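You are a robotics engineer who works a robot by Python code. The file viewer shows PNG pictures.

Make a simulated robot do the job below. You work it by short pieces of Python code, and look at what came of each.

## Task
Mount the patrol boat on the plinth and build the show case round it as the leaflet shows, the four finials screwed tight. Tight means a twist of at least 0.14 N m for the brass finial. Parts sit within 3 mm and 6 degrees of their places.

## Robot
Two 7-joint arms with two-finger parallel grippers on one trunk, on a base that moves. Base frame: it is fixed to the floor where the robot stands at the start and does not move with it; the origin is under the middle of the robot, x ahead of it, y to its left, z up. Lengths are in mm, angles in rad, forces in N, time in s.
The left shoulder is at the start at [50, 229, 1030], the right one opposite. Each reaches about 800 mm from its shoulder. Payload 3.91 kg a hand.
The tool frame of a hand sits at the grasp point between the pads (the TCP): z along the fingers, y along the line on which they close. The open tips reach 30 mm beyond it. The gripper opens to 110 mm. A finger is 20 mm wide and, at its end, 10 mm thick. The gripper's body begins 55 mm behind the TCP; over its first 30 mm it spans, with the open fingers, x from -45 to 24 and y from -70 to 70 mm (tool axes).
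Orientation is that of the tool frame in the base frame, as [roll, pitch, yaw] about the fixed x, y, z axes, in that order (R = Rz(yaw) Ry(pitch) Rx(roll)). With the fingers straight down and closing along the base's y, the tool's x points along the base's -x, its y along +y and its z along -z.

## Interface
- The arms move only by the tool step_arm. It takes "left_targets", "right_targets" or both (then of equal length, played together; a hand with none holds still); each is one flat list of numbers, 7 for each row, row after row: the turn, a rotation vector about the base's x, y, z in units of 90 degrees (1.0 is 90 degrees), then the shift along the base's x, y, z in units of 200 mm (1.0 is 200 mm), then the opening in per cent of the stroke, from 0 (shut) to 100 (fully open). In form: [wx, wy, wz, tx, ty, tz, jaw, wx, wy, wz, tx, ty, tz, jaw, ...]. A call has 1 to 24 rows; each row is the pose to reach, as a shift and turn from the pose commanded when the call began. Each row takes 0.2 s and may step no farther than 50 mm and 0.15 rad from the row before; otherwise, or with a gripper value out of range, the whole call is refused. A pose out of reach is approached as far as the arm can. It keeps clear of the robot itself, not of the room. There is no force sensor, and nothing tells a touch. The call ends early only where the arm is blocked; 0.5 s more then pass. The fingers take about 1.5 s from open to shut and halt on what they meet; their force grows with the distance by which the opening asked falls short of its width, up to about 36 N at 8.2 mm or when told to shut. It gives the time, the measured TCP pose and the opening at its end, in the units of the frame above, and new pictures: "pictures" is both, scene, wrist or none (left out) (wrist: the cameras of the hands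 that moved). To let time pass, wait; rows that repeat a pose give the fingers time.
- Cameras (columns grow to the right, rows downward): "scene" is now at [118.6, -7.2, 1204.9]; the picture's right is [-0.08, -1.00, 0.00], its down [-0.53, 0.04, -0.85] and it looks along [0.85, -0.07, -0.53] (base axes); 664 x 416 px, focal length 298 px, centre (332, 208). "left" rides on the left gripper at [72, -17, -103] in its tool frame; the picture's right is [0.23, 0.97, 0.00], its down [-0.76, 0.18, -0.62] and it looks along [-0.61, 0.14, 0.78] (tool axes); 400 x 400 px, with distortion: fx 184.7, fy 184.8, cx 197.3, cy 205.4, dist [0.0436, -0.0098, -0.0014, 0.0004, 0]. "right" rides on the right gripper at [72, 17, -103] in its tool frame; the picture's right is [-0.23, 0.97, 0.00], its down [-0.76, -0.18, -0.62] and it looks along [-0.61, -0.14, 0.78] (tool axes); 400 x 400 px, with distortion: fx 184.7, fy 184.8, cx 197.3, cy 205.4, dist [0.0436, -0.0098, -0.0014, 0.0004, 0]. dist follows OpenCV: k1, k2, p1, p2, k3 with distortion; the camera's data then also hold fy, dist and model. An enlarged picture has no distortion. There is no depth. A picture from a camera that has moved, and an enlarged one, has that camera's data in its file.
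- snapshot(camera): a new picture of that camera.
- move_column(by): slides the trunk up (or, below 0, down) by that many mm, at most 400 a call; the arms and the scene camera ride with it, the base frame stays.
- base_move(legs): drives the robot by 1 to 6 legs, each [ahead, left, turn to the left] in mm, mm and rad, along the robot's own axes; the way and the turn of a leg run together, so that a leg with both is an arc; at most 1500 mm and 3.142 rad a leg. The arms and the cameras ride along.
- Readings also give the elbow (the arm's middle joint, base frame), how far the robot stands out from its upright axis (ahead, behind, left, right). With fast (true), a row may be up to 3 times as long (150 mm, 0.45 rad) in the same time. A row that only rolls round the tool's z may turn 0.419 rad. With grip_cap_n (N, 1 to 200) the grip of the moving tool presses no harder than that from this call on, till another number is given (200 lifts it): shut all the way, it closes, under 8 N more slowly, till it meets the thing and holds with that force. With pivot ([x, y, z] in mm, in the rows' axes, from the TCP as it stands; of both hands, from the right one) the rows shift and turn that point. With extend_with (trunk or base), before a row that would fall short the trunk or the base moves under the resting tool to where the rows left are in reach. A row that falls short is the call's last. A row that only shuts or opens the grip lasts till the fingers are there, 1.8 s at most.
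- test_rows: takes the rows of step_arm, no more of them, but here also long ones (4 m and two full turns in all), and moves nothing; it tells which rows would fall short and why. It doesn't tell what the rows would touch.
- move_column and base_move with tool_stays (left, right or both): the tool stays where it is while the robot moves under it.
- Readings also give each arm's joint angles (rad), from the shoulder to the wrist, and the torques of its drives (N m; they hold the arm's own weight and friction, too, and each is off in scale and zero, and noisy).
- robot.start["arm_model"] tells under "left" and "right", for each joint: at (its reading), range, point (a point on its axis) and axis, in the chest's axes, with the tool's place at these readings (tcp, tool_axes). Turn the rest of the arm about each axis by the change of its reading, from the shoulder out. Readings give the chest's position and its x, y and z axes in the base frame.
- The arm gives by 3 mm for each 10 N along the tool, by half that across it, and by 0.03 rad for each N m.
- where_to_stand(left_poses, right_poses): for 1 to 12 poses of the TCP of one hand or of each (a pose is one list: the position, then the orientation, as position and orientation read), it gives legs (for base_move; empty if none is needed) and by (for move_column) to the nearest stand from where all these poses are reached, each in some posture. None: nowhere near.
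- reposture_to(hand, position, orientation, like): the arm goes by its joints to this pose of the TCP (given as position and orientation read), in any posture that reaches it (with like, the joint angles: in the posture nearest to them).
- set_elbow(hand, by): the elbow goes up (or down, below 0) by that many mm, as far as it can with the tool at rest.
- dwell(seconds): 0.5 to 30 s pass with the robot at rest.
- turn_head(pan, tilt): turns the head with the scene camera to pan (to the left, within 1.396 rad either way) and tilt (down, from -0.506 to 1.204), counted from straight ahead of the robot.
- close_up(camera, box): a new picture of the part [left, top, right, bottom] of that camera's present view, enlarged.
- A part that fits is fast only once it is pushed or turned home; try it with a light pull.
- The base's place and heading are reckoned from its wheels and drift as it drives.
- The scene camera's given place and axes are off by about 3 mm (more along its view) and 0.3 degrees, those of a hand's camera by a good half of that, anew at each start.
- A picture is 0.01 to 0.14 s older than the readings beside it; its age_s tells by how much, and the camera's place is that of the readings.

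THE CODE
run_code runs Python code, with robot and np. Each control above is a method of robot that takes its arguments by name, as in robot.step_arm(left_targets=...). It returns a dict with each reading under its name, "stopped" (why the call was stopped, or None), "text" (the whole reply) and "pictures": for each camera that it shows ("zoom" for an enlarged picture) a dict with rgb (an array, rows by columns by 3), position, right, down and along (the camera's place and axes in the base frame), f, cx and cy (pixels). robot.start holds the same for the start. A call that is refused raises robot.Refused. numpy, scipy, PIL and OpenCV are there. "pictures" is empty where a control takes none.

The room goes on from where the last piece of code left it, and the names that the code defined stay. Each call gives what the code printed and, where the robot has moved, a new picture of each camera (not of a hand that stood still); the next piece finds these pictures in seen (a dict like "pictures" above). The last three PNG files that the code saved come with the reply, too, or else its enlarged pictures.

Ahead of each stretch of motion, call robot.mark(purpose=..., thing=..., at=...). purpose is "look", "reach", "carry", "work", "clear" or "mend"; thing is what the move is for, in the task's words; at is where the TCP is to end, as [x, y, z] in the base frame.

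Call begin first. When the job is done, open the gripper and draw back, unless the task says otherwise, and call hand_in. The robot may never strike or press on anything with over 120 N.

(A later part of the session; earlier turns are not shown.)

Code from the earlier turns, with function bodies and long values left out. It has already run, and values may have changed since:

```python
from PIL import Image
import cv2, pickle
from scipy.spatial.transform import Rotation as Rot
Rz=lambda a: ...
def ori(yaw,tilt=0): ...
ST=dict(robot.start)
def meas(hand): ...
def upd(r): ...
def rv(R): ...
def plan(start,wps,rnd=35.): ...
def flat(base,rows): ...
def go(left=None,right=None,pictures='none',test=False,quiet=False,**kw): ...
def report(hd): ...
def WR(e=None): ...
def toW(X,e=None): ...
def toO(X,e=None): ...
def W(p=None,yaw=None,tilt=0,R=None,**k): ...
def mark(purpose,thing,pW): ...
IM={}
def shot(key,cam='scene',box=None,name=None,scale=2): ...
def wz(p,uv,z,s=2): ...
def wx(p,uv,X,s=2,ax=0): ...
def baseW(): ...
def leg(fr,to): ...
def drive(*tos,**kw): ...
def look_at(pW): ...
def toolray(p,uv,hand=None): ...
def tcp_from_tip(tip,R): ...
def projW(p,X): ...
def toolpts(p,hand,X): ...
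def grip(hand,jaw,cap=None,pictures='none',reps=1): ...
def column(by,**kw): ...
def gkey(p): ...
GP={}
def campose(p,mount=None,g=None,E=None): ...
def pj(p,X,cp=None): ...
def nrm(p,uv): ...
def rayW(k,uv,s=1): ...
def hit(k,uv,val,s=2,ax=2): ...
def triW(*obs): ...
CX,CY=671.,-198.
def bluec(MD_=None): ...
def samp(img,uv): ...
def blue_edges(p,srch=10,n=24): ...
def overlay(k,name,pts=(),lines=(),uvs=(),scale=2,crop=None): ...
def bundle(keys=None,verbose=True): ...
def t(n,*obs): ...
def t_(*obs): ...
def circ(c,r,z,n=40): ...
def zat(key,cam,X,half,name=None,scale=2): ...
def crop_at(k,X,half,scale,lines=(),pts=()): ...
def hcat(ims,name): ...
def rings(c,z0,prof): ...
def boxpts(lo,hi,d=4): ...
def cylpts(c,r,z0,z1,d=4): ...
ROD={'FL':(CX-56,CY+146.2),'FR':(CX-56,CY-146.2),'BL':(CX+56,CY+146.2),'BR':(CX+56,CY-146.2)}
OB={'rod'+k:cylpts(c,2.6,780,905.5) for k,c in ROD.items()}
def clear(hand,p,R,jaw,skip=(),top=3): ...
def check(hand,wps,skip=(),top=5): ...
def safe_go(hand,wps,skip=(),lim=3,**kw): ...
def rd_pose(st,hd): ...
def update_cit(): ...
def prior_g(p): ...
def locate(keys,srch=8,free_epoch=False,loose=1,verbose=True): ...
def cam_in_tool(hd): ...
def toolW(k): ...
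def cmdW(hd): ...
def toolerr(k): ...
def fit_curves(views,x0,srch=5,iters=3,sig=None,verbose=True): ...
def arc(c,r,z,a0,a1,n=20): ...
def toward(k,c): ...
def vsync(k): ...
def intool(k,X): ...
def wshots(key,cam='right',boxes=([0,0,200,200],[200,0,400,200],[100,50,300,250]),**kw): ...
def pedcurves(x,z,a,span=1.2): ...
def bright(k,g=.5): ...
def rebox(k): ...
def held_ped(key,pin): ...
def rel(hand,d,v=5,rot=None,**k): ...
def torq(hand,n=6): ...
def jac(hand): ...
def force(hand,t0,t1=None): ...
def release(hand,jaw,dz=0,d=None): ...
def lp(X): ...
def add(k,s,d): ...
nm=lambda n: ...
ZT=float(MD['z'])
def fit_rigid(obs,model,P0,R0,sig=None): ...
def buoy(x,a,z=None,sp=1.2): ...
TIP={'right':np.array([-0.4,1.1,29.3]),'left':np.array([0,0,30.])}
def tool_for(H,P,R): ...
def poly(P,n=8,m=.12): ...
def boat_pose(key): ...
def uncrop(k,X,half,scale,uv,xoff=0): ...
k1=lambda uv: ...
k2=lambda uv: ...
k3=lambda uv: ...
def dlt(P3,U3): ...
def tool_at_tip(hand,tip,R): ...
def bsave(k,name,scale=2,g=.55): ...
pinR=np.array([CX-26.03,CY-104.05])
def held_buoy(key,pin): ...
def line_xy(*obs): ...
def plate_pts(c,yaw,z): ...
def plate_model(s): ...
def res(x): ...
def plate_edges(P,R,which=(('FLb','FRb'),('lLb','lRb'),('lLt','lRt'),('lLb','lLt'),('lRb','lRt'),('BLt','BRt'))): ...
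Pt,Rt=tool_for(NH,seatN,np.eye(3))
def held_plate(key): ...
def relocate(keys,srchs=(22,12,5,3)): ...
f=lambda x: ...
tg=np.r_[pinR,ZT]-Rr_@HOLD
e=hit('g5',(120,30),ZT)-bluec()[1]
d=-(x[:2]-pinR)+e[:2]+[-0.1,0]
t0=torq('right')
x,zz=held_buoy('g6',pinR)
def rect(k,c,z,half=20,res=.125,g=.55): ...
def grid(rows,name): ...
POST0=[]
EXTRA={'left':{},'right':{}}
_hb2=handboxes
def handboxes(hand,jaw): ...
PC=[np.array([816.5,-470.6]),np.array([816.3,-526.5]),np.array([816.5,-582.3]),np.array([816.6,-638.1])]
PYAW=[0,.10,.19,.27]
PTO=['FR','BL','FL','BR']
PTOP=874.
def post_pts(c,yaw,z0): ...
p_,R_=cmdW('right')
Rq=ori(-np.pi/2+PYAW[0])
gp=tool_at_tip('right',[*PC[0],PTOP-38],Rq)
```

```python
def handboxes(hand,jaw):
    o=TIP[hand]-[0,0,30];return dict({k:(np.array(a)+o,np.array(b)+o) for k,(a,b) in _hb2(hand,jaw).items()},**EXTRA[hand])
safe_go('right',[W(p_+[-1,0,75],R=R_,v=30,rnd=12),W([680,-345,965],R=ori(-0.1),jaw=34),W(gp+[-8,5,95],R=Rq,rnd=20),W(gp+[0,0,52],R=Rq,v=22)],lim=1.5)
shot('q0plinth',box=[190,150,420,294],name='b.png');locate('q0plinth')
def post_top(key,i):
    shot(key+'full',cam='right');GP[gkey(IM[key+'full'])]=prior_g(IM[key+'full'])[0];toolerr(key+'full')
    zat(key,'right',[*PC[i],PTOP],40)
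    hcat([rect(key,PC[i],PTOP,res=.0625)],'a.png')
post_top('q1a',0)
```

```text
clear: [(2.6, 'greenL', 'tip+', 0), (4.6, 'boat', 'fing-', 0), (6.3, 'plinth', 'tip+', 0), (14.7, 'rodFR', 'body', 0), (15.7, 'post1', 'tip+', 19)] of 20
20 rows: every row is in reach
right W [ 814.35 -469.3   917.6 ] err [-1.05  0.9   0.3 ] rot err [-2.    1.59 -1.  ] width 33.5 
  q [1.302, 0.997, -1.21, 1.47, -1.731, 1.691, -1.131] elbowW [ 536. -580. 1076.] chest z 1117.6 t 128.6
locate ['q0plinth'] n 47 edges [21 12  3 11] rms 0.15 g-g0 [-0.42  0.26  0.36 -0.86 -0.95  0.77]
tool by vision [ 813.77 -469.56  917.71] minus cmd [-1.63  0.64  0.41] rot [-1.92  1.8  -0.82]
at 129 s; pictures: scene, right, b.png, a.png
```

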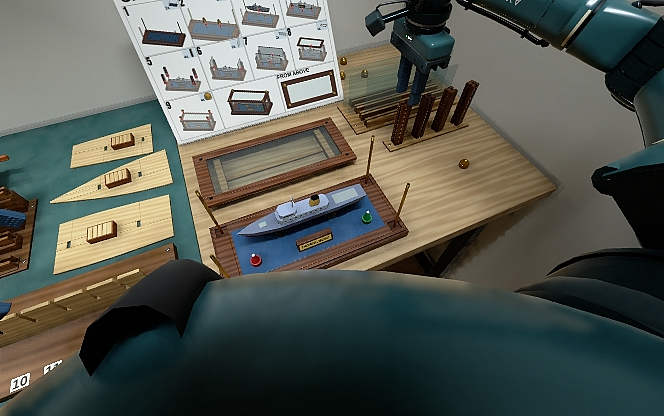

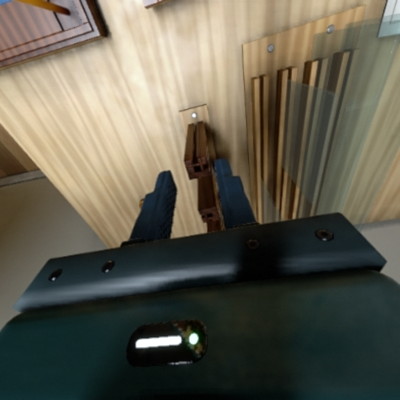

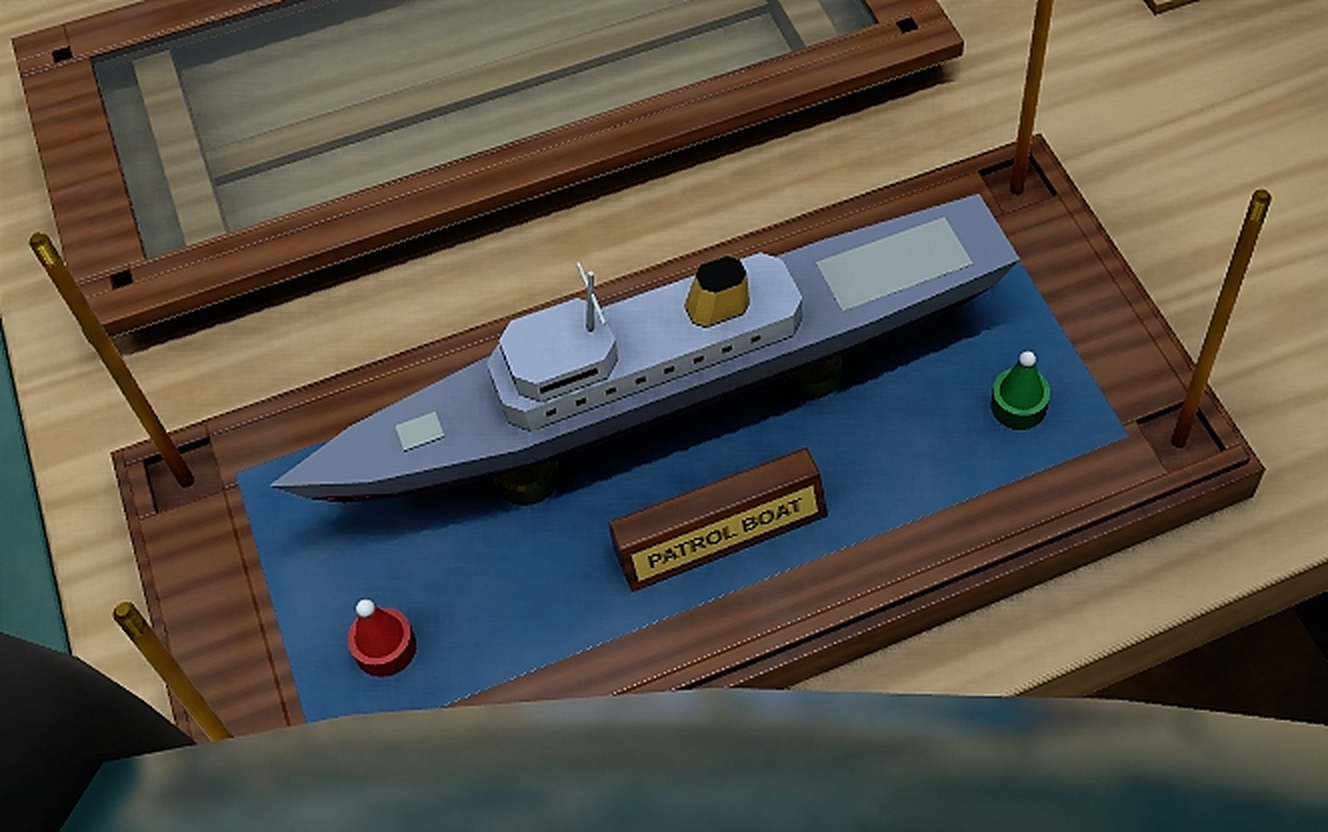

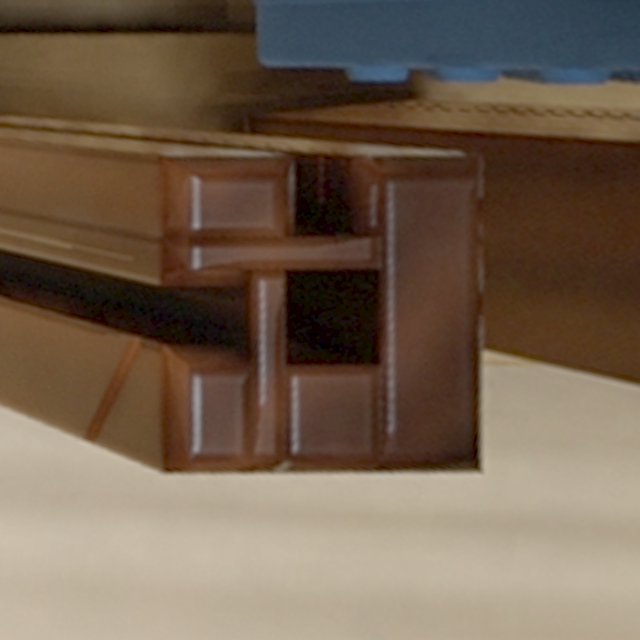

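```python
vsync('q1afull');PC[0]=PC[0]+[0.44,-0.3]
gp=tool_at_tip('right',[*PC[0],PTOP-38],Rq)
go(right=[W(gp,R=Rq,v=18,jaw=29)])
grip('right',0,cap=25)
PB=[135,105,255,225]
def post_edges(P,R,zt=100):
    """P: foot centre; the camera looks at the +Y face"""
    L=[np.linspace([-10,10,2],[-10,10,zt*.68],14),np.linspace([10,10,2],[10,10,zt*.68],14),np.linspace([-9,10,0],[-3,10,0],6),np.linspace([3,10,0],[9,10,0],6),np.linspace([-8,-10,107.6],[8,-10,107.6],8)]
    return [P+l@R.T for l in L]
shot('q1bfull',cam='right');GP[gkey(IM['q1bfull'])]=prior_g(IM['q1bfull'])[0];toolerr('q1bfull')
shot('q1b',cam='right',box=PB)
overlay(bright('q1b'),'a.png',lines=post_edges(np.r_[PC[0],765],Rz(0)),scale=3);IM.pop('_b');
```

```text
right W [ 816.07 -471.59  864.8 ] err [ 0.23 -1.09 -0.5 ] rot err [ 5.   -1.59  1.  ] width 30.9 
  q [1.21, 0.984, -1.234, 1.431, -1.765, 1.573, -1.157] elbowW [ 535. -575. 1059.] chest z 1117.6 t 129.9
right W [ 815.79 -471.82  865.  ] err [-0.05 -1.32 -0.3 ] rot err [ 5.    0.59 -0.99] width 19.9 
  q [1.211, 0.984, -1.234, 1.431, -1.765, 1.574, -1.155] elbowW [ 535. -575. 1059.] chest z 1117.6 t 131.1
tool by vision [ 815.41 -472.47  865.2 ] minus cmd [-0.43 -1.97 -0.1 ] rot [ 5.6   0.66 -0.81]
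at 131 s; pictures: scene, right, a.png
```

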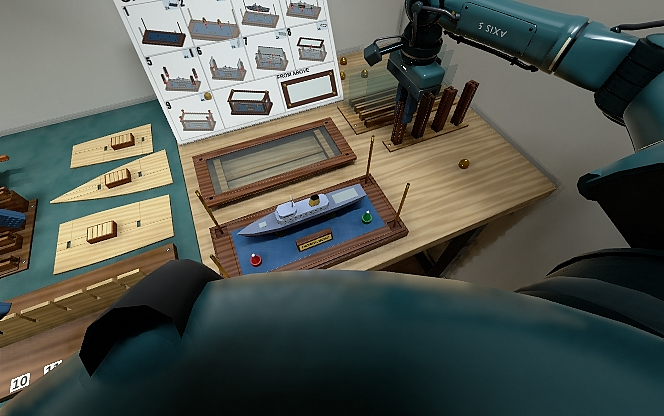

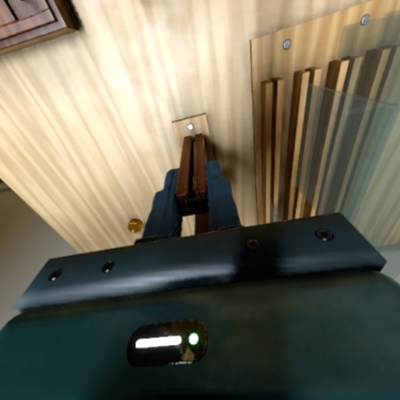

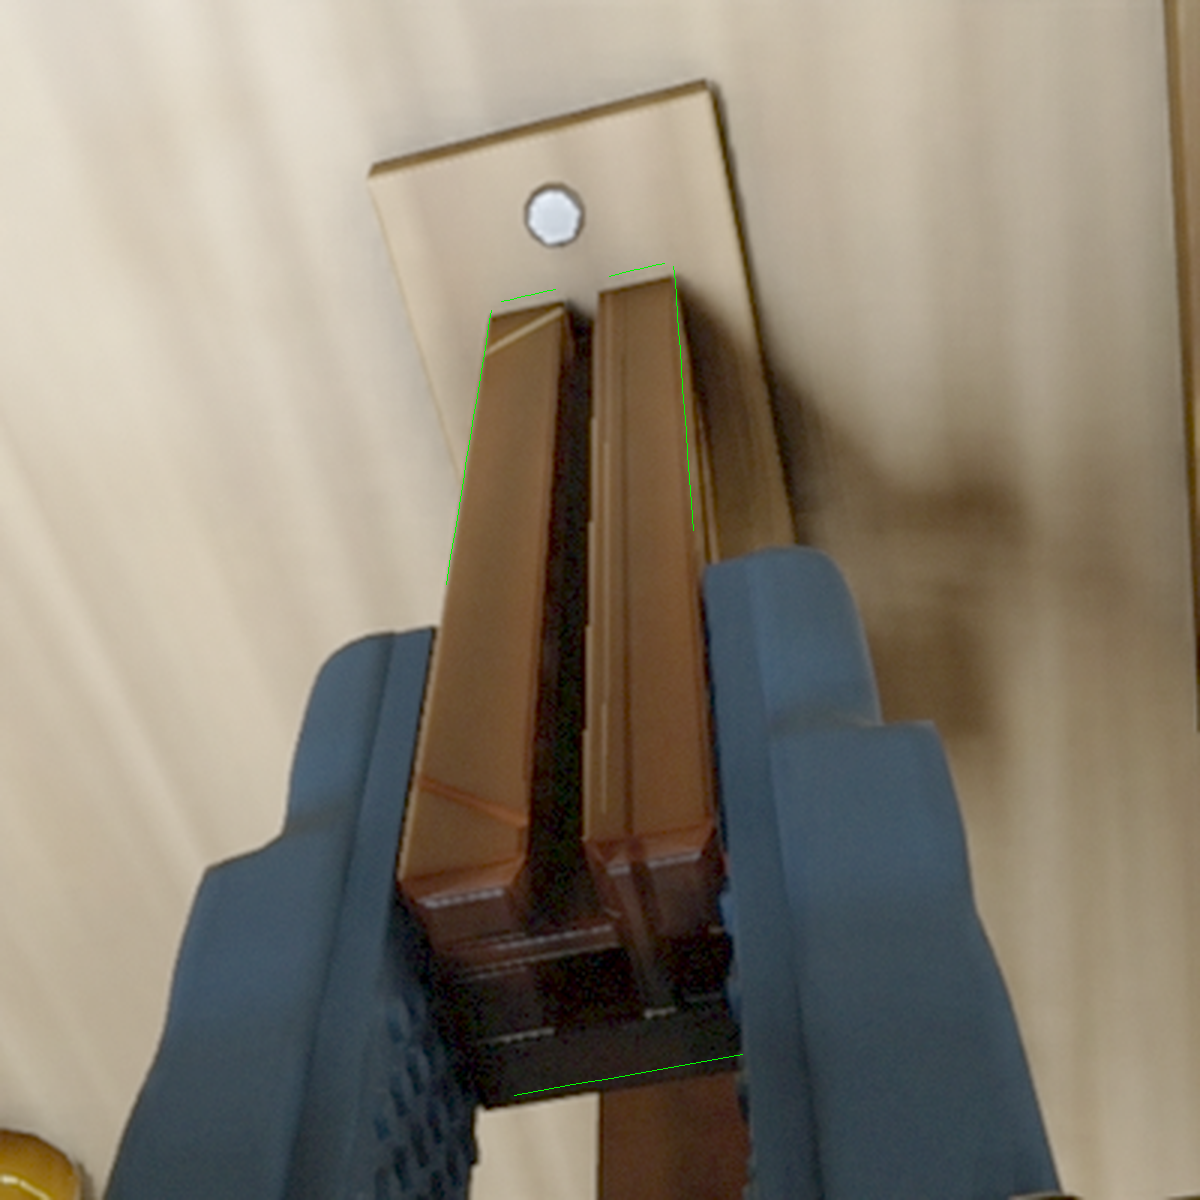

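```python
def post_edges(P,R):
    L=[np.linspace([-10,10,3],[-10,10,66],14),np.linspace([10,10,3],[10,10,30],8),np.linspace([-9,10,0],[-3,10,0],7),np.linspace([3,10,0],[9,10,0],7),np.linspace([-8,-10,107.3],[8,-10,107.3],10),np.linspace([-9,10,107.3],[-3,10,107.3],5),np.linspace([3,10,107.3],[9,10,107.3],5)]
    return [P+l@R.T for l in L]
def fit_post(key,P0,R0,srch=7,sig=(2,2,.3,10,4,6),name='a.png'):
    f=lambda x:post_edges(P0+x[:3],Rot.from_rotvec(x[3:]/1000).as_matrix()@R0)
    x=fit_curves([(key,f)],np.zeros(6),srch=srch,sig=sig)
    overlay(bright(key),name,lines=f(x),scale=2);IM.pop('_b');return P0+x[:3],Rot.from_rotvec(x[3:]/1000).as_matrix()@R0
Pq,Rpq=fit_post('q1b',np.r_[PC[0],765]+[0,-1,0],Rz(0),name='b.png')
P_,R_=toolW('q1bfull');QH=(R_.T@(Pq-P_),R_.T@Rpq);print('foot in tool',QH[0],'axis',QH[1][:,2]*1000)
RT=905.6
def carry_post(i,via):
    global Pt,Rt,seatQ
    OB.pop('post%d'%(i+1),None);seatQ=np.r_[ROD[PTO[i]],RT];Pt,Rt=tool_for(QH,seatQ,np.eye(3))
    EXTRA['right']={'post':(QH[0]+[-10,-10,-109],QH[0]+[10,10,0])}
    p_,R_=cmdW('right');mark('carry','corner post',Pt-[0,0,125])
    safe_go('right',[W(p_+[0,0,22],R=R_,v=12,rnd=0),W(p_+[0,0,75],R=R_,v=35,rnd=25)]+[W([v[0],v[1],Pt[2]+v[2]],R=Rt,v=40) for v in via]+[W(Pt+[0,0,24],R=Rt,v=36,rnd=12),W(Pt+[0,0,5],R=Rt,v=10)],skip=('postrack','table'),lim=2)
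ROD={'FL':(CX-56,CY+146),'FR':(CX-56,CY-146),'BL':(CX+56,CY+146),'BR':(CX+56,CY-146)}
carry_post(0,[(755,-440,15)])
def held_post(key,i,**kw):
    wshots(key);shot(key,cam='right',box=PB);P_,R_=toolW(key+'full');P0=P_+R_@QH[0];R0=R_@QH[1]
    P1,R1=fit_post(key,P0,R0,srch=4,sig=(1,1,.3,5,3,4),**kw);print('by hand',P0-seatQ,'fit',P1-seatQ,'rot',rv(R1)*1000);return P1,R1
Pq,Rpq=held_post('q1c',0)
zat('q1cs','scene',seatQ,35);overlay(bright('q1cs'),'c.png',lines=[Pq+np.array([[-10,10,0],[-10,-10,0],[10,-10,0],[10,10,0],[-10,10,0],[-10,10,50]])@Rpq.T,circ(seatQ,2.4,RT-1.5)]);IM.pop('_b');
```

```text
fit [-0.53 -0.33  0.02 -0.47 -0.12 -2.05] med 0.14
foot in tool [ -0.32   1.07 100.18] axis [   6.08   -0.78 -999.98]
clear: [(4.1, 'rodFR', 'post', 13), (7.3, 'table', 'post', 0), (33.7, 'post2', 'fing+', 1), (49.9, 'rodBR', 'post', 8), (55.1, 'rack', 'post', 0)] of 14
14 rows: every row is in reach
right W [ 614.97 -344.73 1010.3 ] err [ 0.96 -0.43 -0.48] rot err [-1.08 -0.19 -2.24] width 19.9 
  q [1.456, 1.171, -1.119, 2.354, -1.351, 1.841, -0.363] elbowW [ 495. -606. 1114.] chest z 1122.8 t 134.3
locate ['q1cq0', 'q1cq1', 'q1cq2'] n 37 edges [ 3 23 11  0] rms 0.07 g-g0 [-0.53 -0.78 -0.31  1.11 -0.62 -0.43]
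tool by vision [ 613.5  -343.66 1009.98] minus cmd [-0.51  0.63 -0.8 ] rot [ 0.86  0.49 -2.74]
fit [-0.02  0.06  0.05  0.48  0.19 -0.9 ] med 0.13
by hand [-0.56  0.71  4.2 ] fit [-0.58  0.77  4.25] rot [ 1.35  0.68 -3.63]
at 134 s; pictures: scene, right, b.png, a.png, c.png
```

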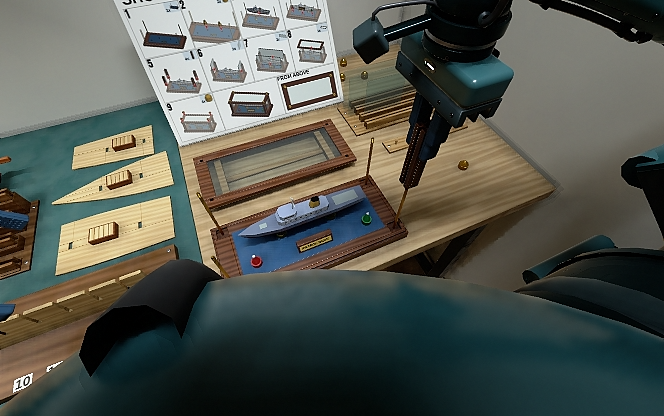

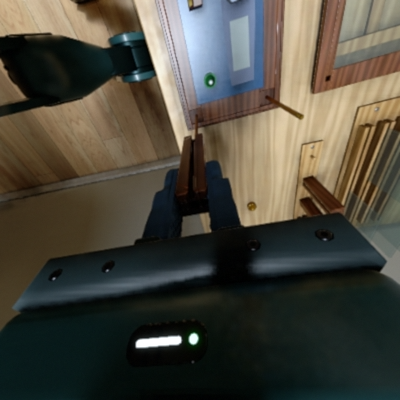

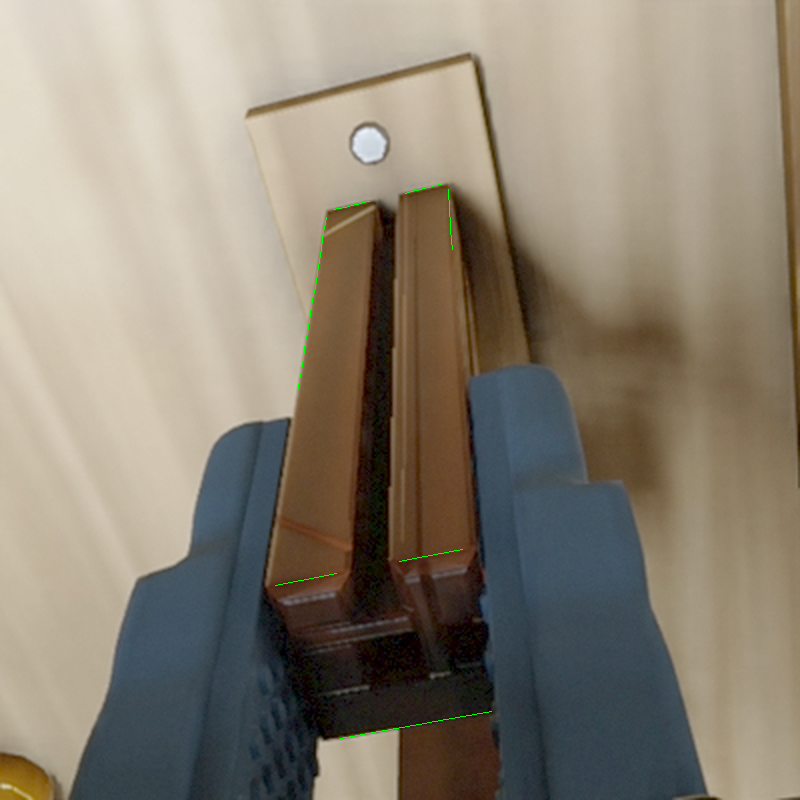

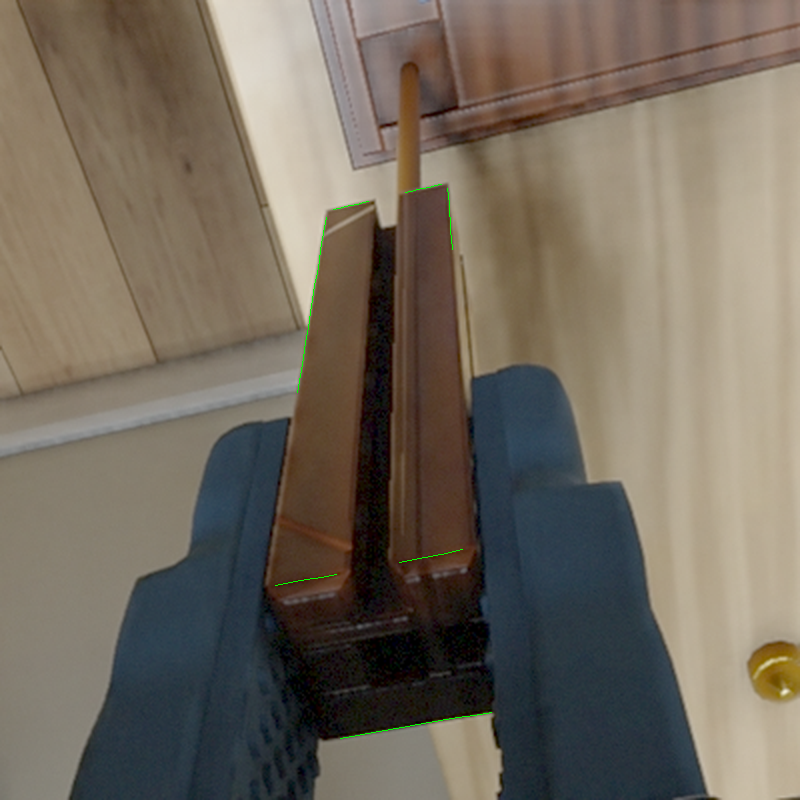

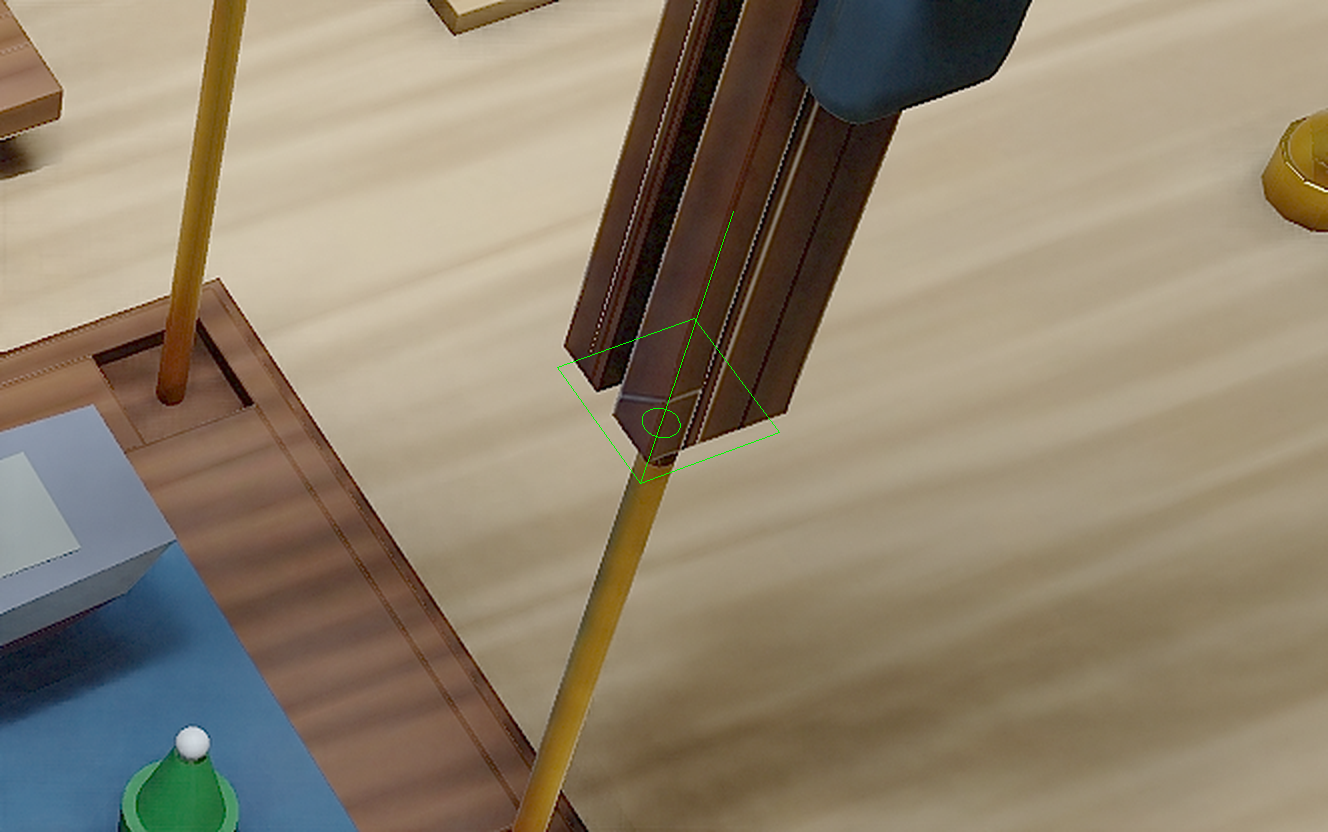

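```python
shot('q1cs0',box=[190,150,420,294]);locate(['q1cs0','q1cs'])
def foot_scene(key,P,R):
    return [P+np.linspace(a,b,n)@R.T for a,b,n in [([-10,-9,0],[-10,6,0],10),([9,10,0],[3,10,0],5),([-3,10,0],[-8,10,0],5),([-10,-10,2],[-10,-10,45],12),([10,10,2],[10,10,45],12)]]
for uv,m in [((565,348),(10,10)),((787,412),(-10,-10)),((652,467),(-10,10))]:
    X,e=triW(('q1cs',uv,2),('q1c',{(10,10):(448,184),(-10,10):(327,211)}[m],2)) if m[1]>0 else (hit('q1cs',uv,Pq[2]),0);print(m,X-seatQ-[*m,0],e)
overlay(bright('q1cs'),'c.png',lines=foot_scene('q1cs',Pq,Rpq)+[np.linspace([*ROD['FR'],785],[*ROD['FR'],905],5),np.linspace([*ROD['BR'],785],[*ROD['BR'],905],5)]);IM.pop('_b');
```

```text
locate ['q1cs0', 'q1cs'] n 56 edges [21 22  3 10] rms 0.16 g-g0 [-0.4   0.28  0.29 -0.71 -0.9   0.57]
(10, 10) [-0.42  1.34  7.11] [0.1, 0.1]
(-10, -10) [ 1.41 -0.53  4.25] 0
(-10, 10) [-0.43  1.1   6.36] [0.4, 0.4]
at 134 s; pictures: c.png
```

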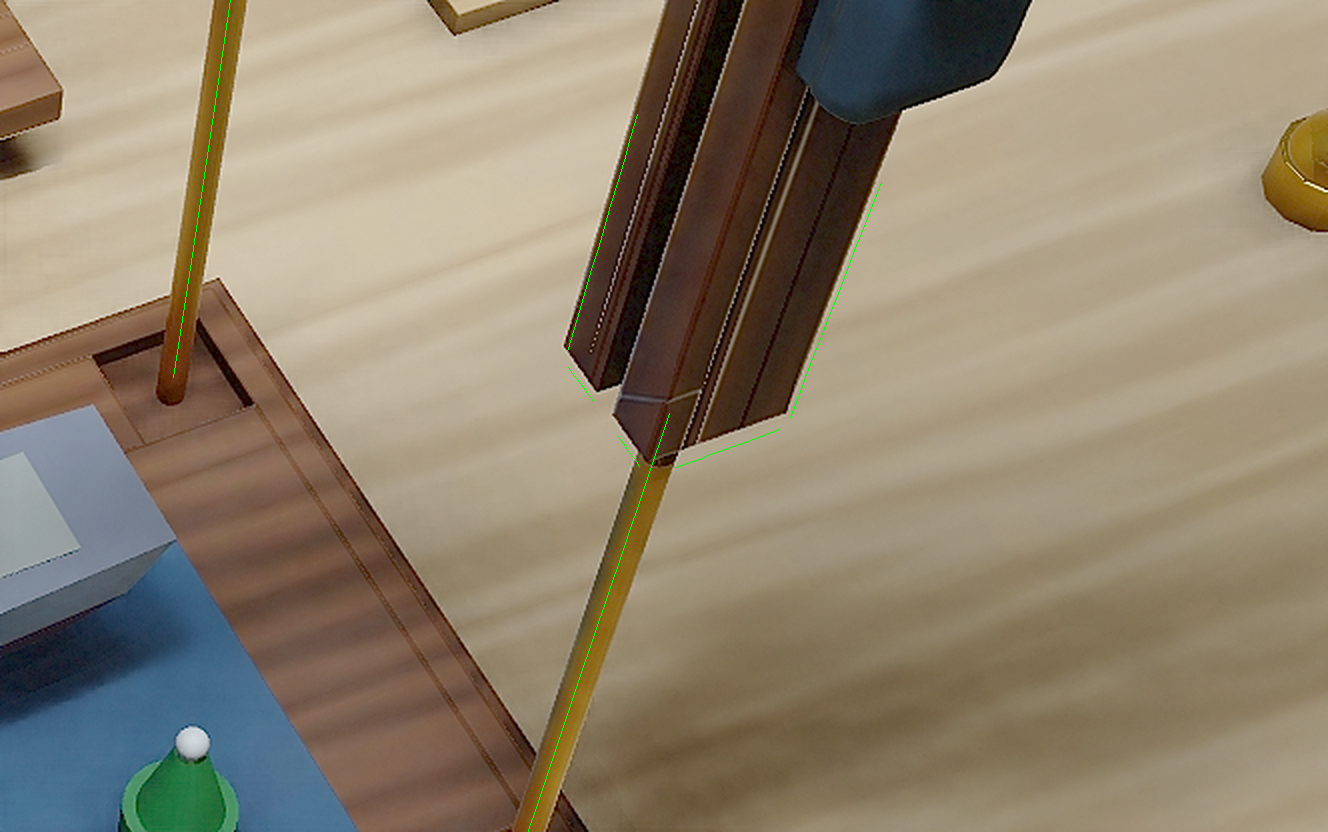

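```python
def post_edges(P,R):
    L=[np.linspace([-10,10,4],[-10,10,66],14),np.linspace([10,10,4],[10,10,30],8),np.linspace([-9,10,2.2],[-3,10,2.2],7),np.linspace([3,10,2.2],[9,10,2.2],7),np.linspace([-8,-10,107.3],[8,-10,107.3],10)]
    return [P+l@R.T for l in L]
Pq,Rpq=fit_post('q1c',Pq,Rpq,srch=4,sig=(1,1,.3,10,3,4));P_,R_=toolW('q1cfull');QH=(R_.T@(Pq-P_),R_.T@Rpq);print(Pq-seatQ,rv(Rpq)*1000,QH[0])
t0=torq('right');p_,R_=cmdW('right');d=-(Pq-seatQ)
mark('work','corner post',Pt-[0,0,125])
go(right=[W(p_+[d[0],d[1],-2],R=Rz(.003)@R_,v=2),W(p_+[d[0],d[1],-10],v=3),W(p_+[d[0],d[1],-22],v=6)])
force('right',t0)
Pq,Rpq=held_post('q1d',0)
```

```text
fit [ 0.18  0.68  0.02  6.77 -0.02 -0.68] med 0.13
[-0.4   1.46  4.26] [ 8.12  0.68 -4.31] [  0.43   1.23 100.12]
right W [ 615.71 -346.09  988.2 ] err [ 1.3  -0.34 -0.58] rot err [-2.08  2.81 -3.22] width 19.9 
  q [1.398, 1.196, -1.147, 2.372, -1.421, 1.796, -0.389] elbowW [ 489. -611. 1107.] chest z 1122.8 t 136.0
dtau [ 0.11  0.38  0.2   0.21 -0.04  0.01 -0.04] force by hand [ 0.08 -0.15  0.5 ]
locate ['q1dq0', 'q1dq1', 'q1dq2'] n 37 edges [ 4 23 10  0] rms 0.11 g-g0 [-0.5  -0.32 -0.35  0.62 -0.64 -0.09]
tool by vision [ 614.57 -345.82  987.89] minus cmd [ 0.17 -0.08 -0.89] rot [-1.04  1.74 -4.33]
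fit [-0.    0.02  0.01  0.35 -0.24 -0.65] med 0.1
by hand [  0.55  -0.89 -17.83] fit [  0.55  -0.87 -17.82] rot [ 6.57  1.68 -3.56]
at 136 s; pictures: scene, right, a.png
```

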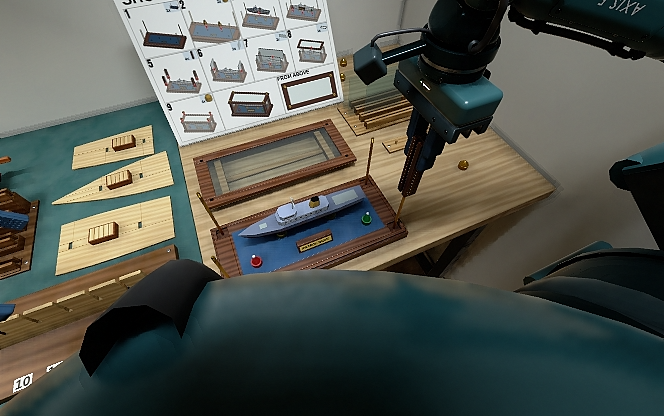

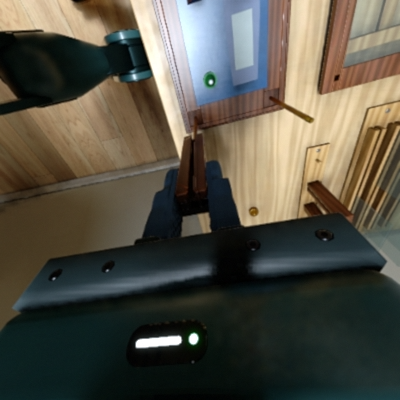

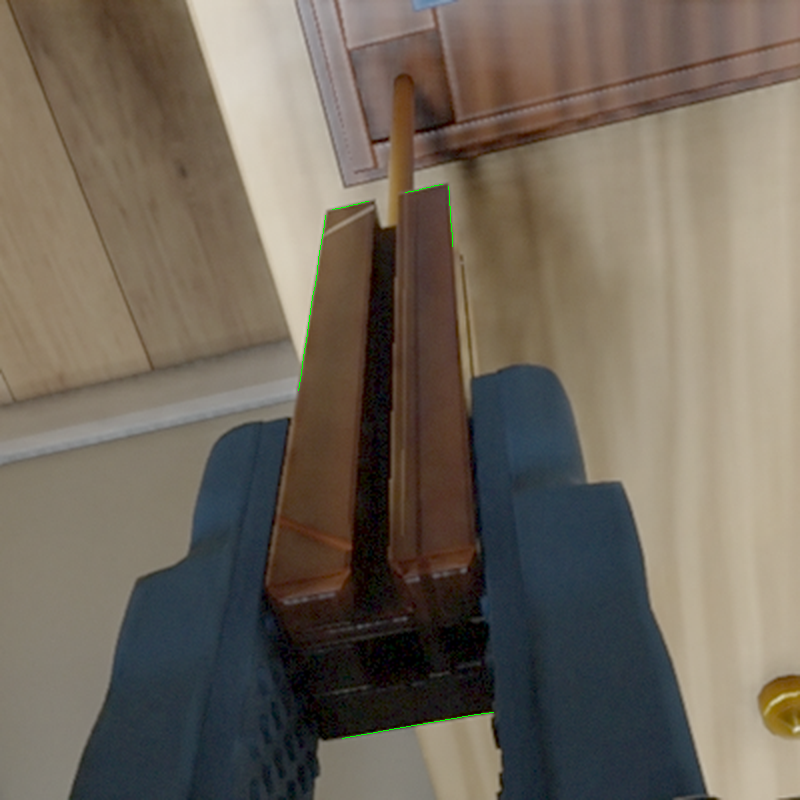

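```python
def realign(P1,R1,target,Rdes=np.eye(3),key=None):
    """tool command that takes the held part from pose P1,R1 to target,Rdes"""
    p_,R_=cmdW('right');dR=Rdes@R1.T;return target+dR@(p_-P1),dR@R_
pa,Ra=realign(Pq,Rpq,np.r_[ROD['FR'],Pq[2]-12]);pb,Rb_=realign(Pq,Rpq,np.r_[ROD['FR'],787])
wp=[W(pa,R=Ra,v=10,rnd=0),W(pb,R=Rb_,v=16)]
safe_go('right',wp,skip=('rodFR',),lim=1)
force('right',t0)
Pq,Rpq=held_post('q1e',0)
```

```text
clear: [(3.8, 'plinth', 'post', 7), (27.8, 'table', 'post', 7), (29.3, 'greenL', 'post', 7), (47.2, 'boat', 'post', 4), (65.3, 'rodBR', 'rail', 7)] of 8
8 rows: every row is in reach
right W [ 615.42 -344.96  888.2 ] err [ 1.73 -0.74  0.19] rot err [ 0.54 -5.73 -0.8 ] width 19.9 
  q [1.154, 1.216, -1.297, 2.389, -1.761, 1.59, -0.424] elbowW [ 472. -614. 1076.] chest z 1122.8 t 138.0
dtau [-1.29  0.41 -0.57  2.23  0.49  0.01 -0.03] force by hand [-3.    1.18  0.33]
locate ['q1eq0', 'q1eq1', 'q1eq2'] n 32 edges [ 6 20  6  0] rms 0.09 g-g0 [-1.17 -0.76 -0.35  0.76 -0.92 -0.43]
tool by vision [ 613.51 -344.79  888.65] minus cmd [-0.18 -0.56  0.65] rot [ 1.46 -4.87 -0.9 ]
fit [ 0.15  0.33  0.08  2.22 -1.   -0.75] med 0.22
by hand [   0.31   -0.25 -117.06] fit [   0.46    0.08 -116.98] rot [ 4.35 -7.34  3.34]
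at 138 s; pictures: scene, right, a.png
```

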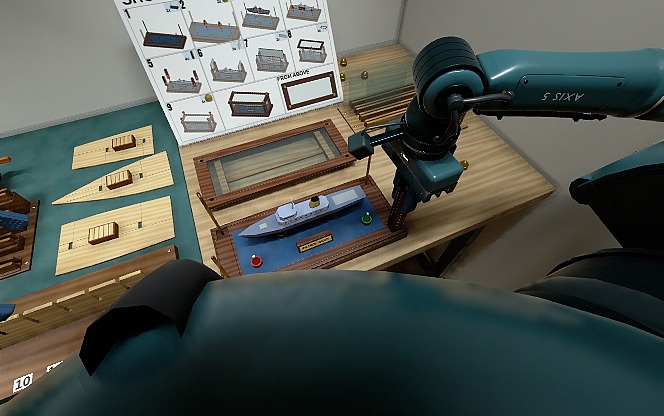

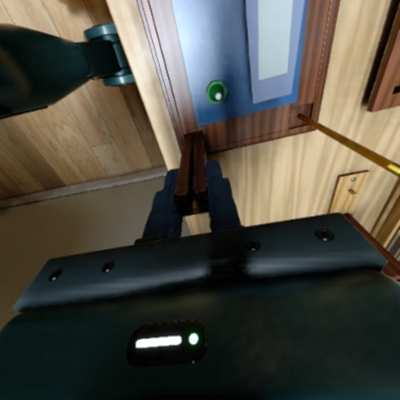

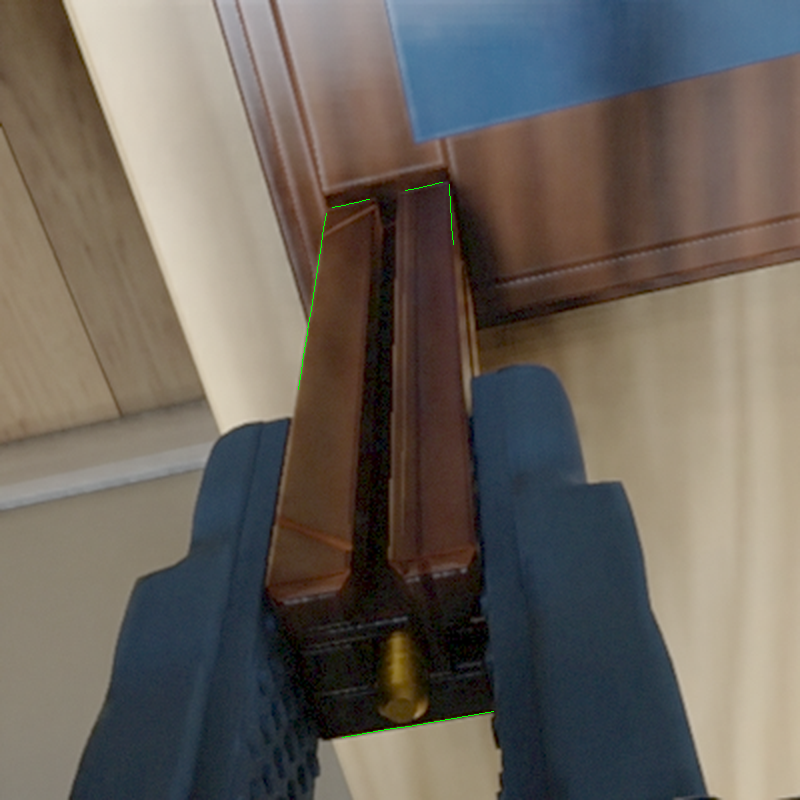

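```python
t0=torq('right');p_,R_=cmdW('right')
go(right=[W(p_+[-0.2,0.1,-11.5],R=R_,v=3.5)])
force('right',t0)
Pq,Rpq=held_post('q1f',0);print('foot z',Pq[2])
```

```text
right W [ 614.5  -346.67  877.8 ] err [ 1.01 -2.55  1.29] rot err [ 0.54 -5.73 -0.8 ] width 19.9 
  q [1.129, 1.211, -1.312, 2.382, -1.796, 1.571, -0.426] elbowW [ 477. -612. 1075.] chest z 1122.9 t 139.2
dtau [-1.47 -1.11 -1.18 -0.15 -0.07 -0.77 -0.08] force by hand [ 1.95  3.56 -7.28]
locate ['q1fq0', 'q1fq1', 'q1fq2'] n 29 edges [ 5 18  6  0] rms 0.13 g-g0 [-1.   -0.69 -0.86  0.92 -0.62 -0.28]
tool by vision [ 613.48 -344.89  878.39] minus cmd [-0.01 -0.76  1.88] rot [ 1.41 -5.89 -0.95]
fit [-0.07 -0.04  0.   -0.14  0.13 -0.67] med 0.1
by hand [   0.38   -0.36 -127.33] fit [   0.31   -0.4  -127.32] rot [ 1.94 -7.23  3.37]
foot z 778.2771897723467
at 139 s; pictures: scene, right, a.png
```

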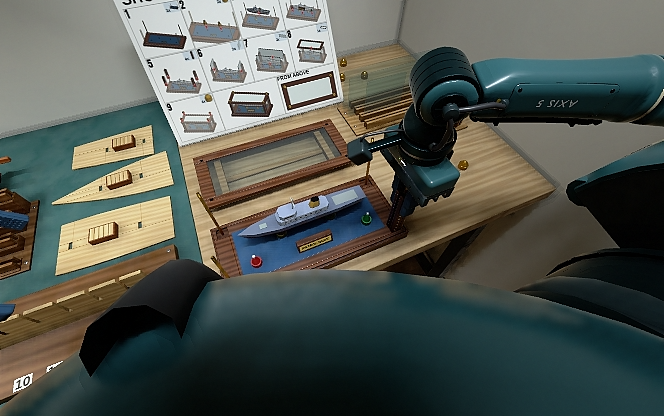

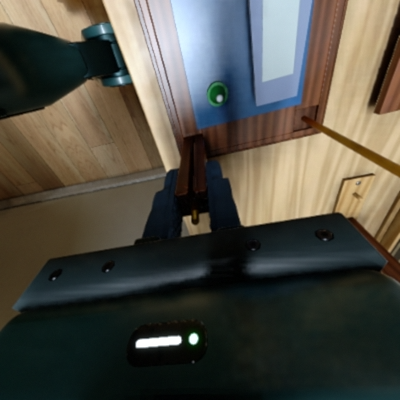

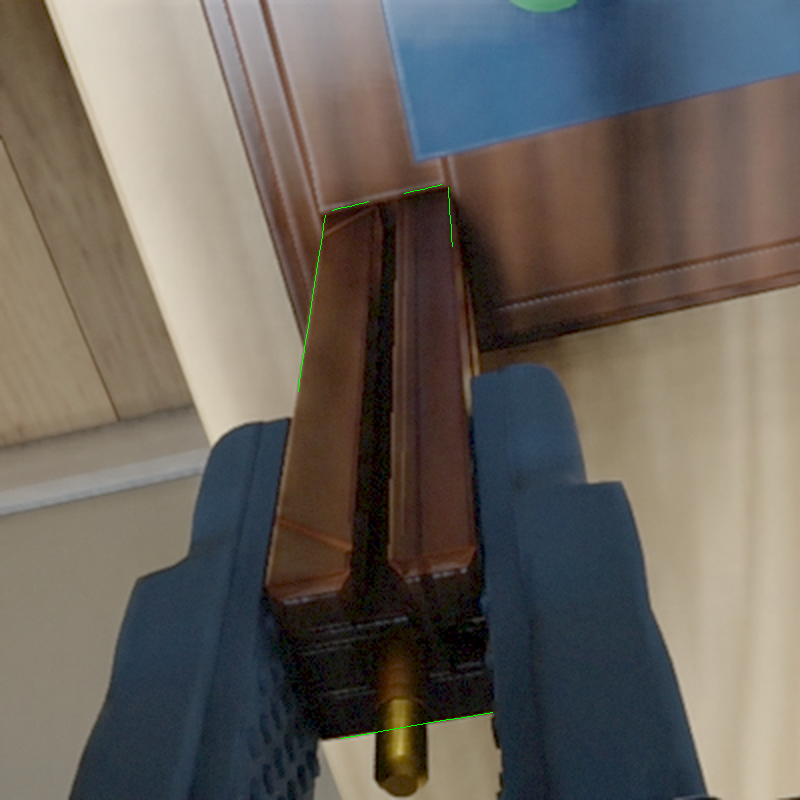

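```python
def leave_post(i):
    EXTRA['right']={};OB['P'+PTO[i]]=post_pts(ROD[PTO[i]],0,778.3)
    p_,R_=cmdW('right');mark('clear','corner post',p_+[0,0,85]);release('right',33,1.8)
def to_post(i):
    global Rq,gp
    p_,R_=cmdW('right');Rq=ori(-np.pi/2+PYAW[i]);gp=tool_at_tip('right',[*PC[i],PTOP-38],Rq)
    mark('reach','corner post',gp)
    safe_go('right',[W(p_+[0,0,88],R=R_,v=32,rnd=14),W(gp+[-10,8,100],R=Rq,rnd=20,jaw=34),W(gp+[0,0,52],R=Rq,v=22)],lim=2)
    post_top('q%da'%(i+1),i)
    k='q%da'%(i+1);f=lambda x:[np.r_[x[:2],872.3]+np.linspace(a,b,10)@Rz(x[2]).T for a,b in [([-10,-8,0],[-10,8,0]),([10,-9,0],[10,-3,0]),([10,3,0],[10,9,0]),([-9,-10,0],[-3,-10,0]),([3,-10,0],[9,-10,0])]]
    x=fit_curves([(k,f)],[*PC[i],PYAW[i]],srch=9);print('yaw',x[2]*1000)
    overlay(bright(k),'b.png',lines=f(x),scale=2);IM.pop('_b');return x
leave_post(0)
xq=to_post(1)
```

```text
right W [ 615.58 -344.07  877.7 ] err [ 2.09  0.05 -0.61] rot err [ 2.52 -2.71  1.2 ] width 32.9 
  q [1.131, 1.208, -1.311, 2.377, -1.789, 1.571, -0.428] elbowW [ 478. -611. 1072.] chest z 1122.7 t 139.9
clear: [(6.0, 'PFR', 'fing+', 0), (13.5, 'rodFR', 'fing+', 1), (15.7, 'post2', 'tip-', 12), (39.0, 'post3', 'tip-', 12), (43.1, 'boat', 'tip+', 0)] of 13
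13 rows: every row is in reach
right W [ 818.55 -526.02  917.4 ] err [3.39 0.19 0.1 ] rot err [ 1.35 -3.47  0.  ] width 32.9 
  q [1.321, 1.051, -1.227, 1.347, -1.719, 1.66, -1.4] elbowW [ 524. -589. 1084.] chest z 1117.9 t 143.0
tool by vision [ 817.61 -526.43  917.58] minus cmd [ 2.44 -0.22  0.28] rot [ 2.23 -4.13  0.11]
fit [ 817.22 -526.91    0.09] med 0.23
yaw 88.77680539830705
at 143 s; pictures: scene, right, a.png, b.png
```

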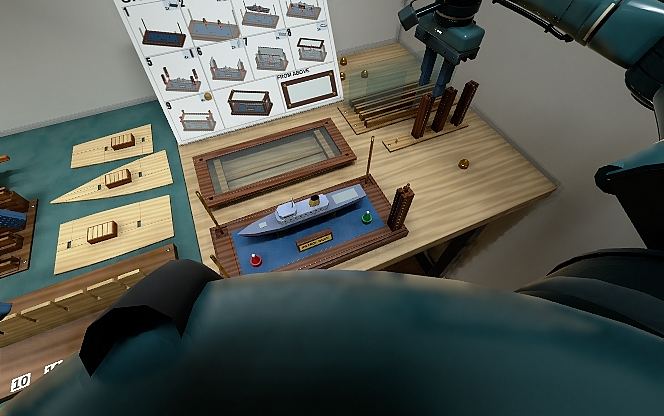

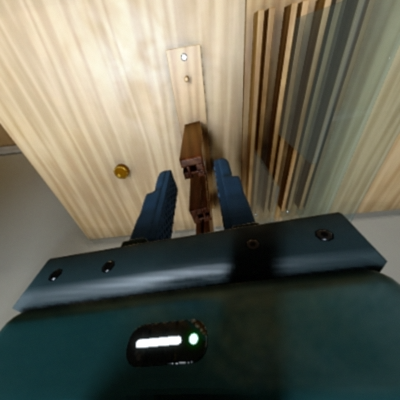

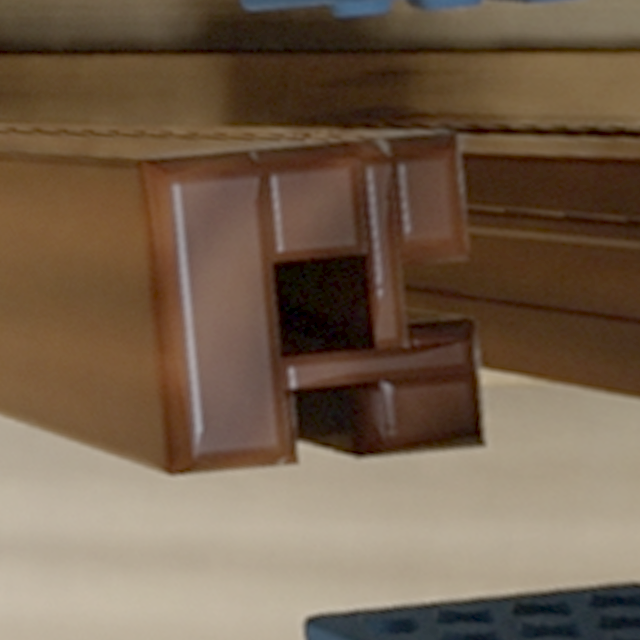

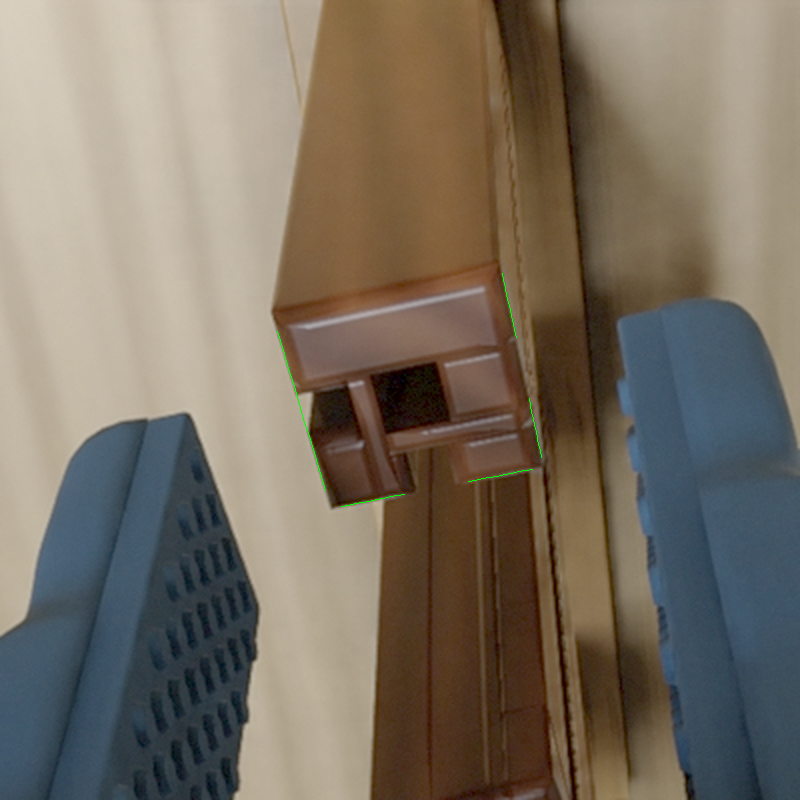

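```python
def grab_post(i,xq):
    global QH
    k='q%d'%(i+1);vsync(k+'afull');PC[i]=xq[:2].copy();PYAW[i]=xq[2];Rq=ori(-np.pi/2+xq[2])
    go(right=[W(tool_at_tip('right',[*PC[i],PTOP-38],Rq),R=Rq,v=18,jaw=29)])
    grip('right',0,cap=25)
    shot(k+'bfull',cam='right');GP[gkey(IM[k+'bfull'])]=prior_g(IM[k+'bfull'])[0];toolerr(k+'bfull');shot(k+'b',cam='right',box=PB)
    P_,R_=toolW(k+'bfull');P0=P_+R_@[0,1.15,0];P0=np.r_[P0[:2],765]
    Pq,Rpq=fit_post(k+'b',P0,Rz(xq[2]),srch=10,sig=(1,2,.3,10,4,4),name='b.png')
    QH=(R_.T@(Pq-P_),R_.T@Rpq);print('foot in tool',QH[0],'axis',QH[1][:,2]*1000);assert 19<ST['right_width']<21
def post_scene(key,Pq,Rpq):
    shot(key+'0',box=[190,150,420,294]);zat(key,'scene',Pq,35);locate([key+'0',key])
    def fs(P,R): return [P+np.linspace(a,b,n)@R.T for a,b,n in [([-10,-9,2.2],[-10,-3,2.2],6),([-10,3,2.2],[-10,9,2.2],6),([-10,-10,4],[-10,-10,45],12)]+([([10,10,4],[10,10,45],12)] if P[1]<-200 else [([-10,10,4],[-10,10,45],12)])]
    overlay(bright(key),'c.png',lines=fs(Pq,Rpq)+[np.linspace([*seatQ[:2],785],[*seatQ[:2],905],5)]);IM.pop('_b')
grab_post(1,xq)
carry_post(1,[(770,-470,15),(745,-200,18)])
Pq,Rpq=held_post('q2c',1)
post_scene('q2cs',Pq,Rpq)
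```

```text
right W [ 814.76 -527.92  864.9 ] err [-1.33 -1.31 -0.4 ] rot err [1.85 1.77 3.23] width 29.3 
  q [1.203, 1.045, -1.23, 1.332, -1.751, 1.546, -1.401] elbowW [ 519. -588. 1066.] chest z 1122.4 t 144.1
right W [ 816.13 -527.18  866.4 ] err [ 0.04 -0.57  1.1 ] rot err [-4.04  0.23  2.23] width 20.0 
  q [1.204, 1.042, -1.232, 1.332, -1.758, 1.546, -1.398] elbowW [ 520. -589. 1065.] chest z 1122.4 t 145.2
tool by vision [ 815.19 -528.08  866.1 ] minus cmd [-0.9  -1.47  0.8 ] rot [-4.54 -0.45  1.53]
fit [ 0.28  0.03  0.09  1.12 -2.74  0.04] med 0.11
foot in tool [  0.46   1.42 101.01] axis [  -5.43   -2.79 -999.98]
clear: [(4.1, 'rodBL', 'post', 19), (6.5, 'table', 'post', 0), (24.6, 'rodBR', 'post', 9), (33.1, 'post3', 'fing+', 0), (53.8, 'rack', 'post', 0)] of 20
20 rows: every row is in reach
right W [ 724.12  -53.2  1011.6 ] err [-1.74 -1.29 -0.02] rot err [-0.57  2.8  -2.51] width 20.0 
  q [1.66, 0.11, -1.431, 1.527, -1.484, 1.731, -0.136] elbowW [ 664. -345. 1157.] chest z 1124.6 t 149.5
locate ['q2cq0', 'q2cq1', 'q2cq2'] n 46 edges [20  3  1 22] rms 0.36 g-g0 [-0.6  -0.14 -0.78  0.   -1.04 -0.1 ]
tool by vision [ 723.57  -52.21 1011.48] minus cmd [-2.29 -0.3  -0.14] rot [ 0.    3.13 -4.11]
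fit [-0.14  0.05  0.05  0.13 -0.77 -0.05] med 0.09
by hand [-2.61 -0.3   4.85] fit [-2.75 -0.25  4.91] rot [ 0.14  2.36 -4.16]
locate ['q2cs0', 'q2cs'] n 45 edges [20 12  3 10] rms 0.1 g-g0 [-0.38  0.3   0.3  -0.79 -0.81  0.59]
at 150 s; pictures: scene, right, b.png, a.png, c.png
```

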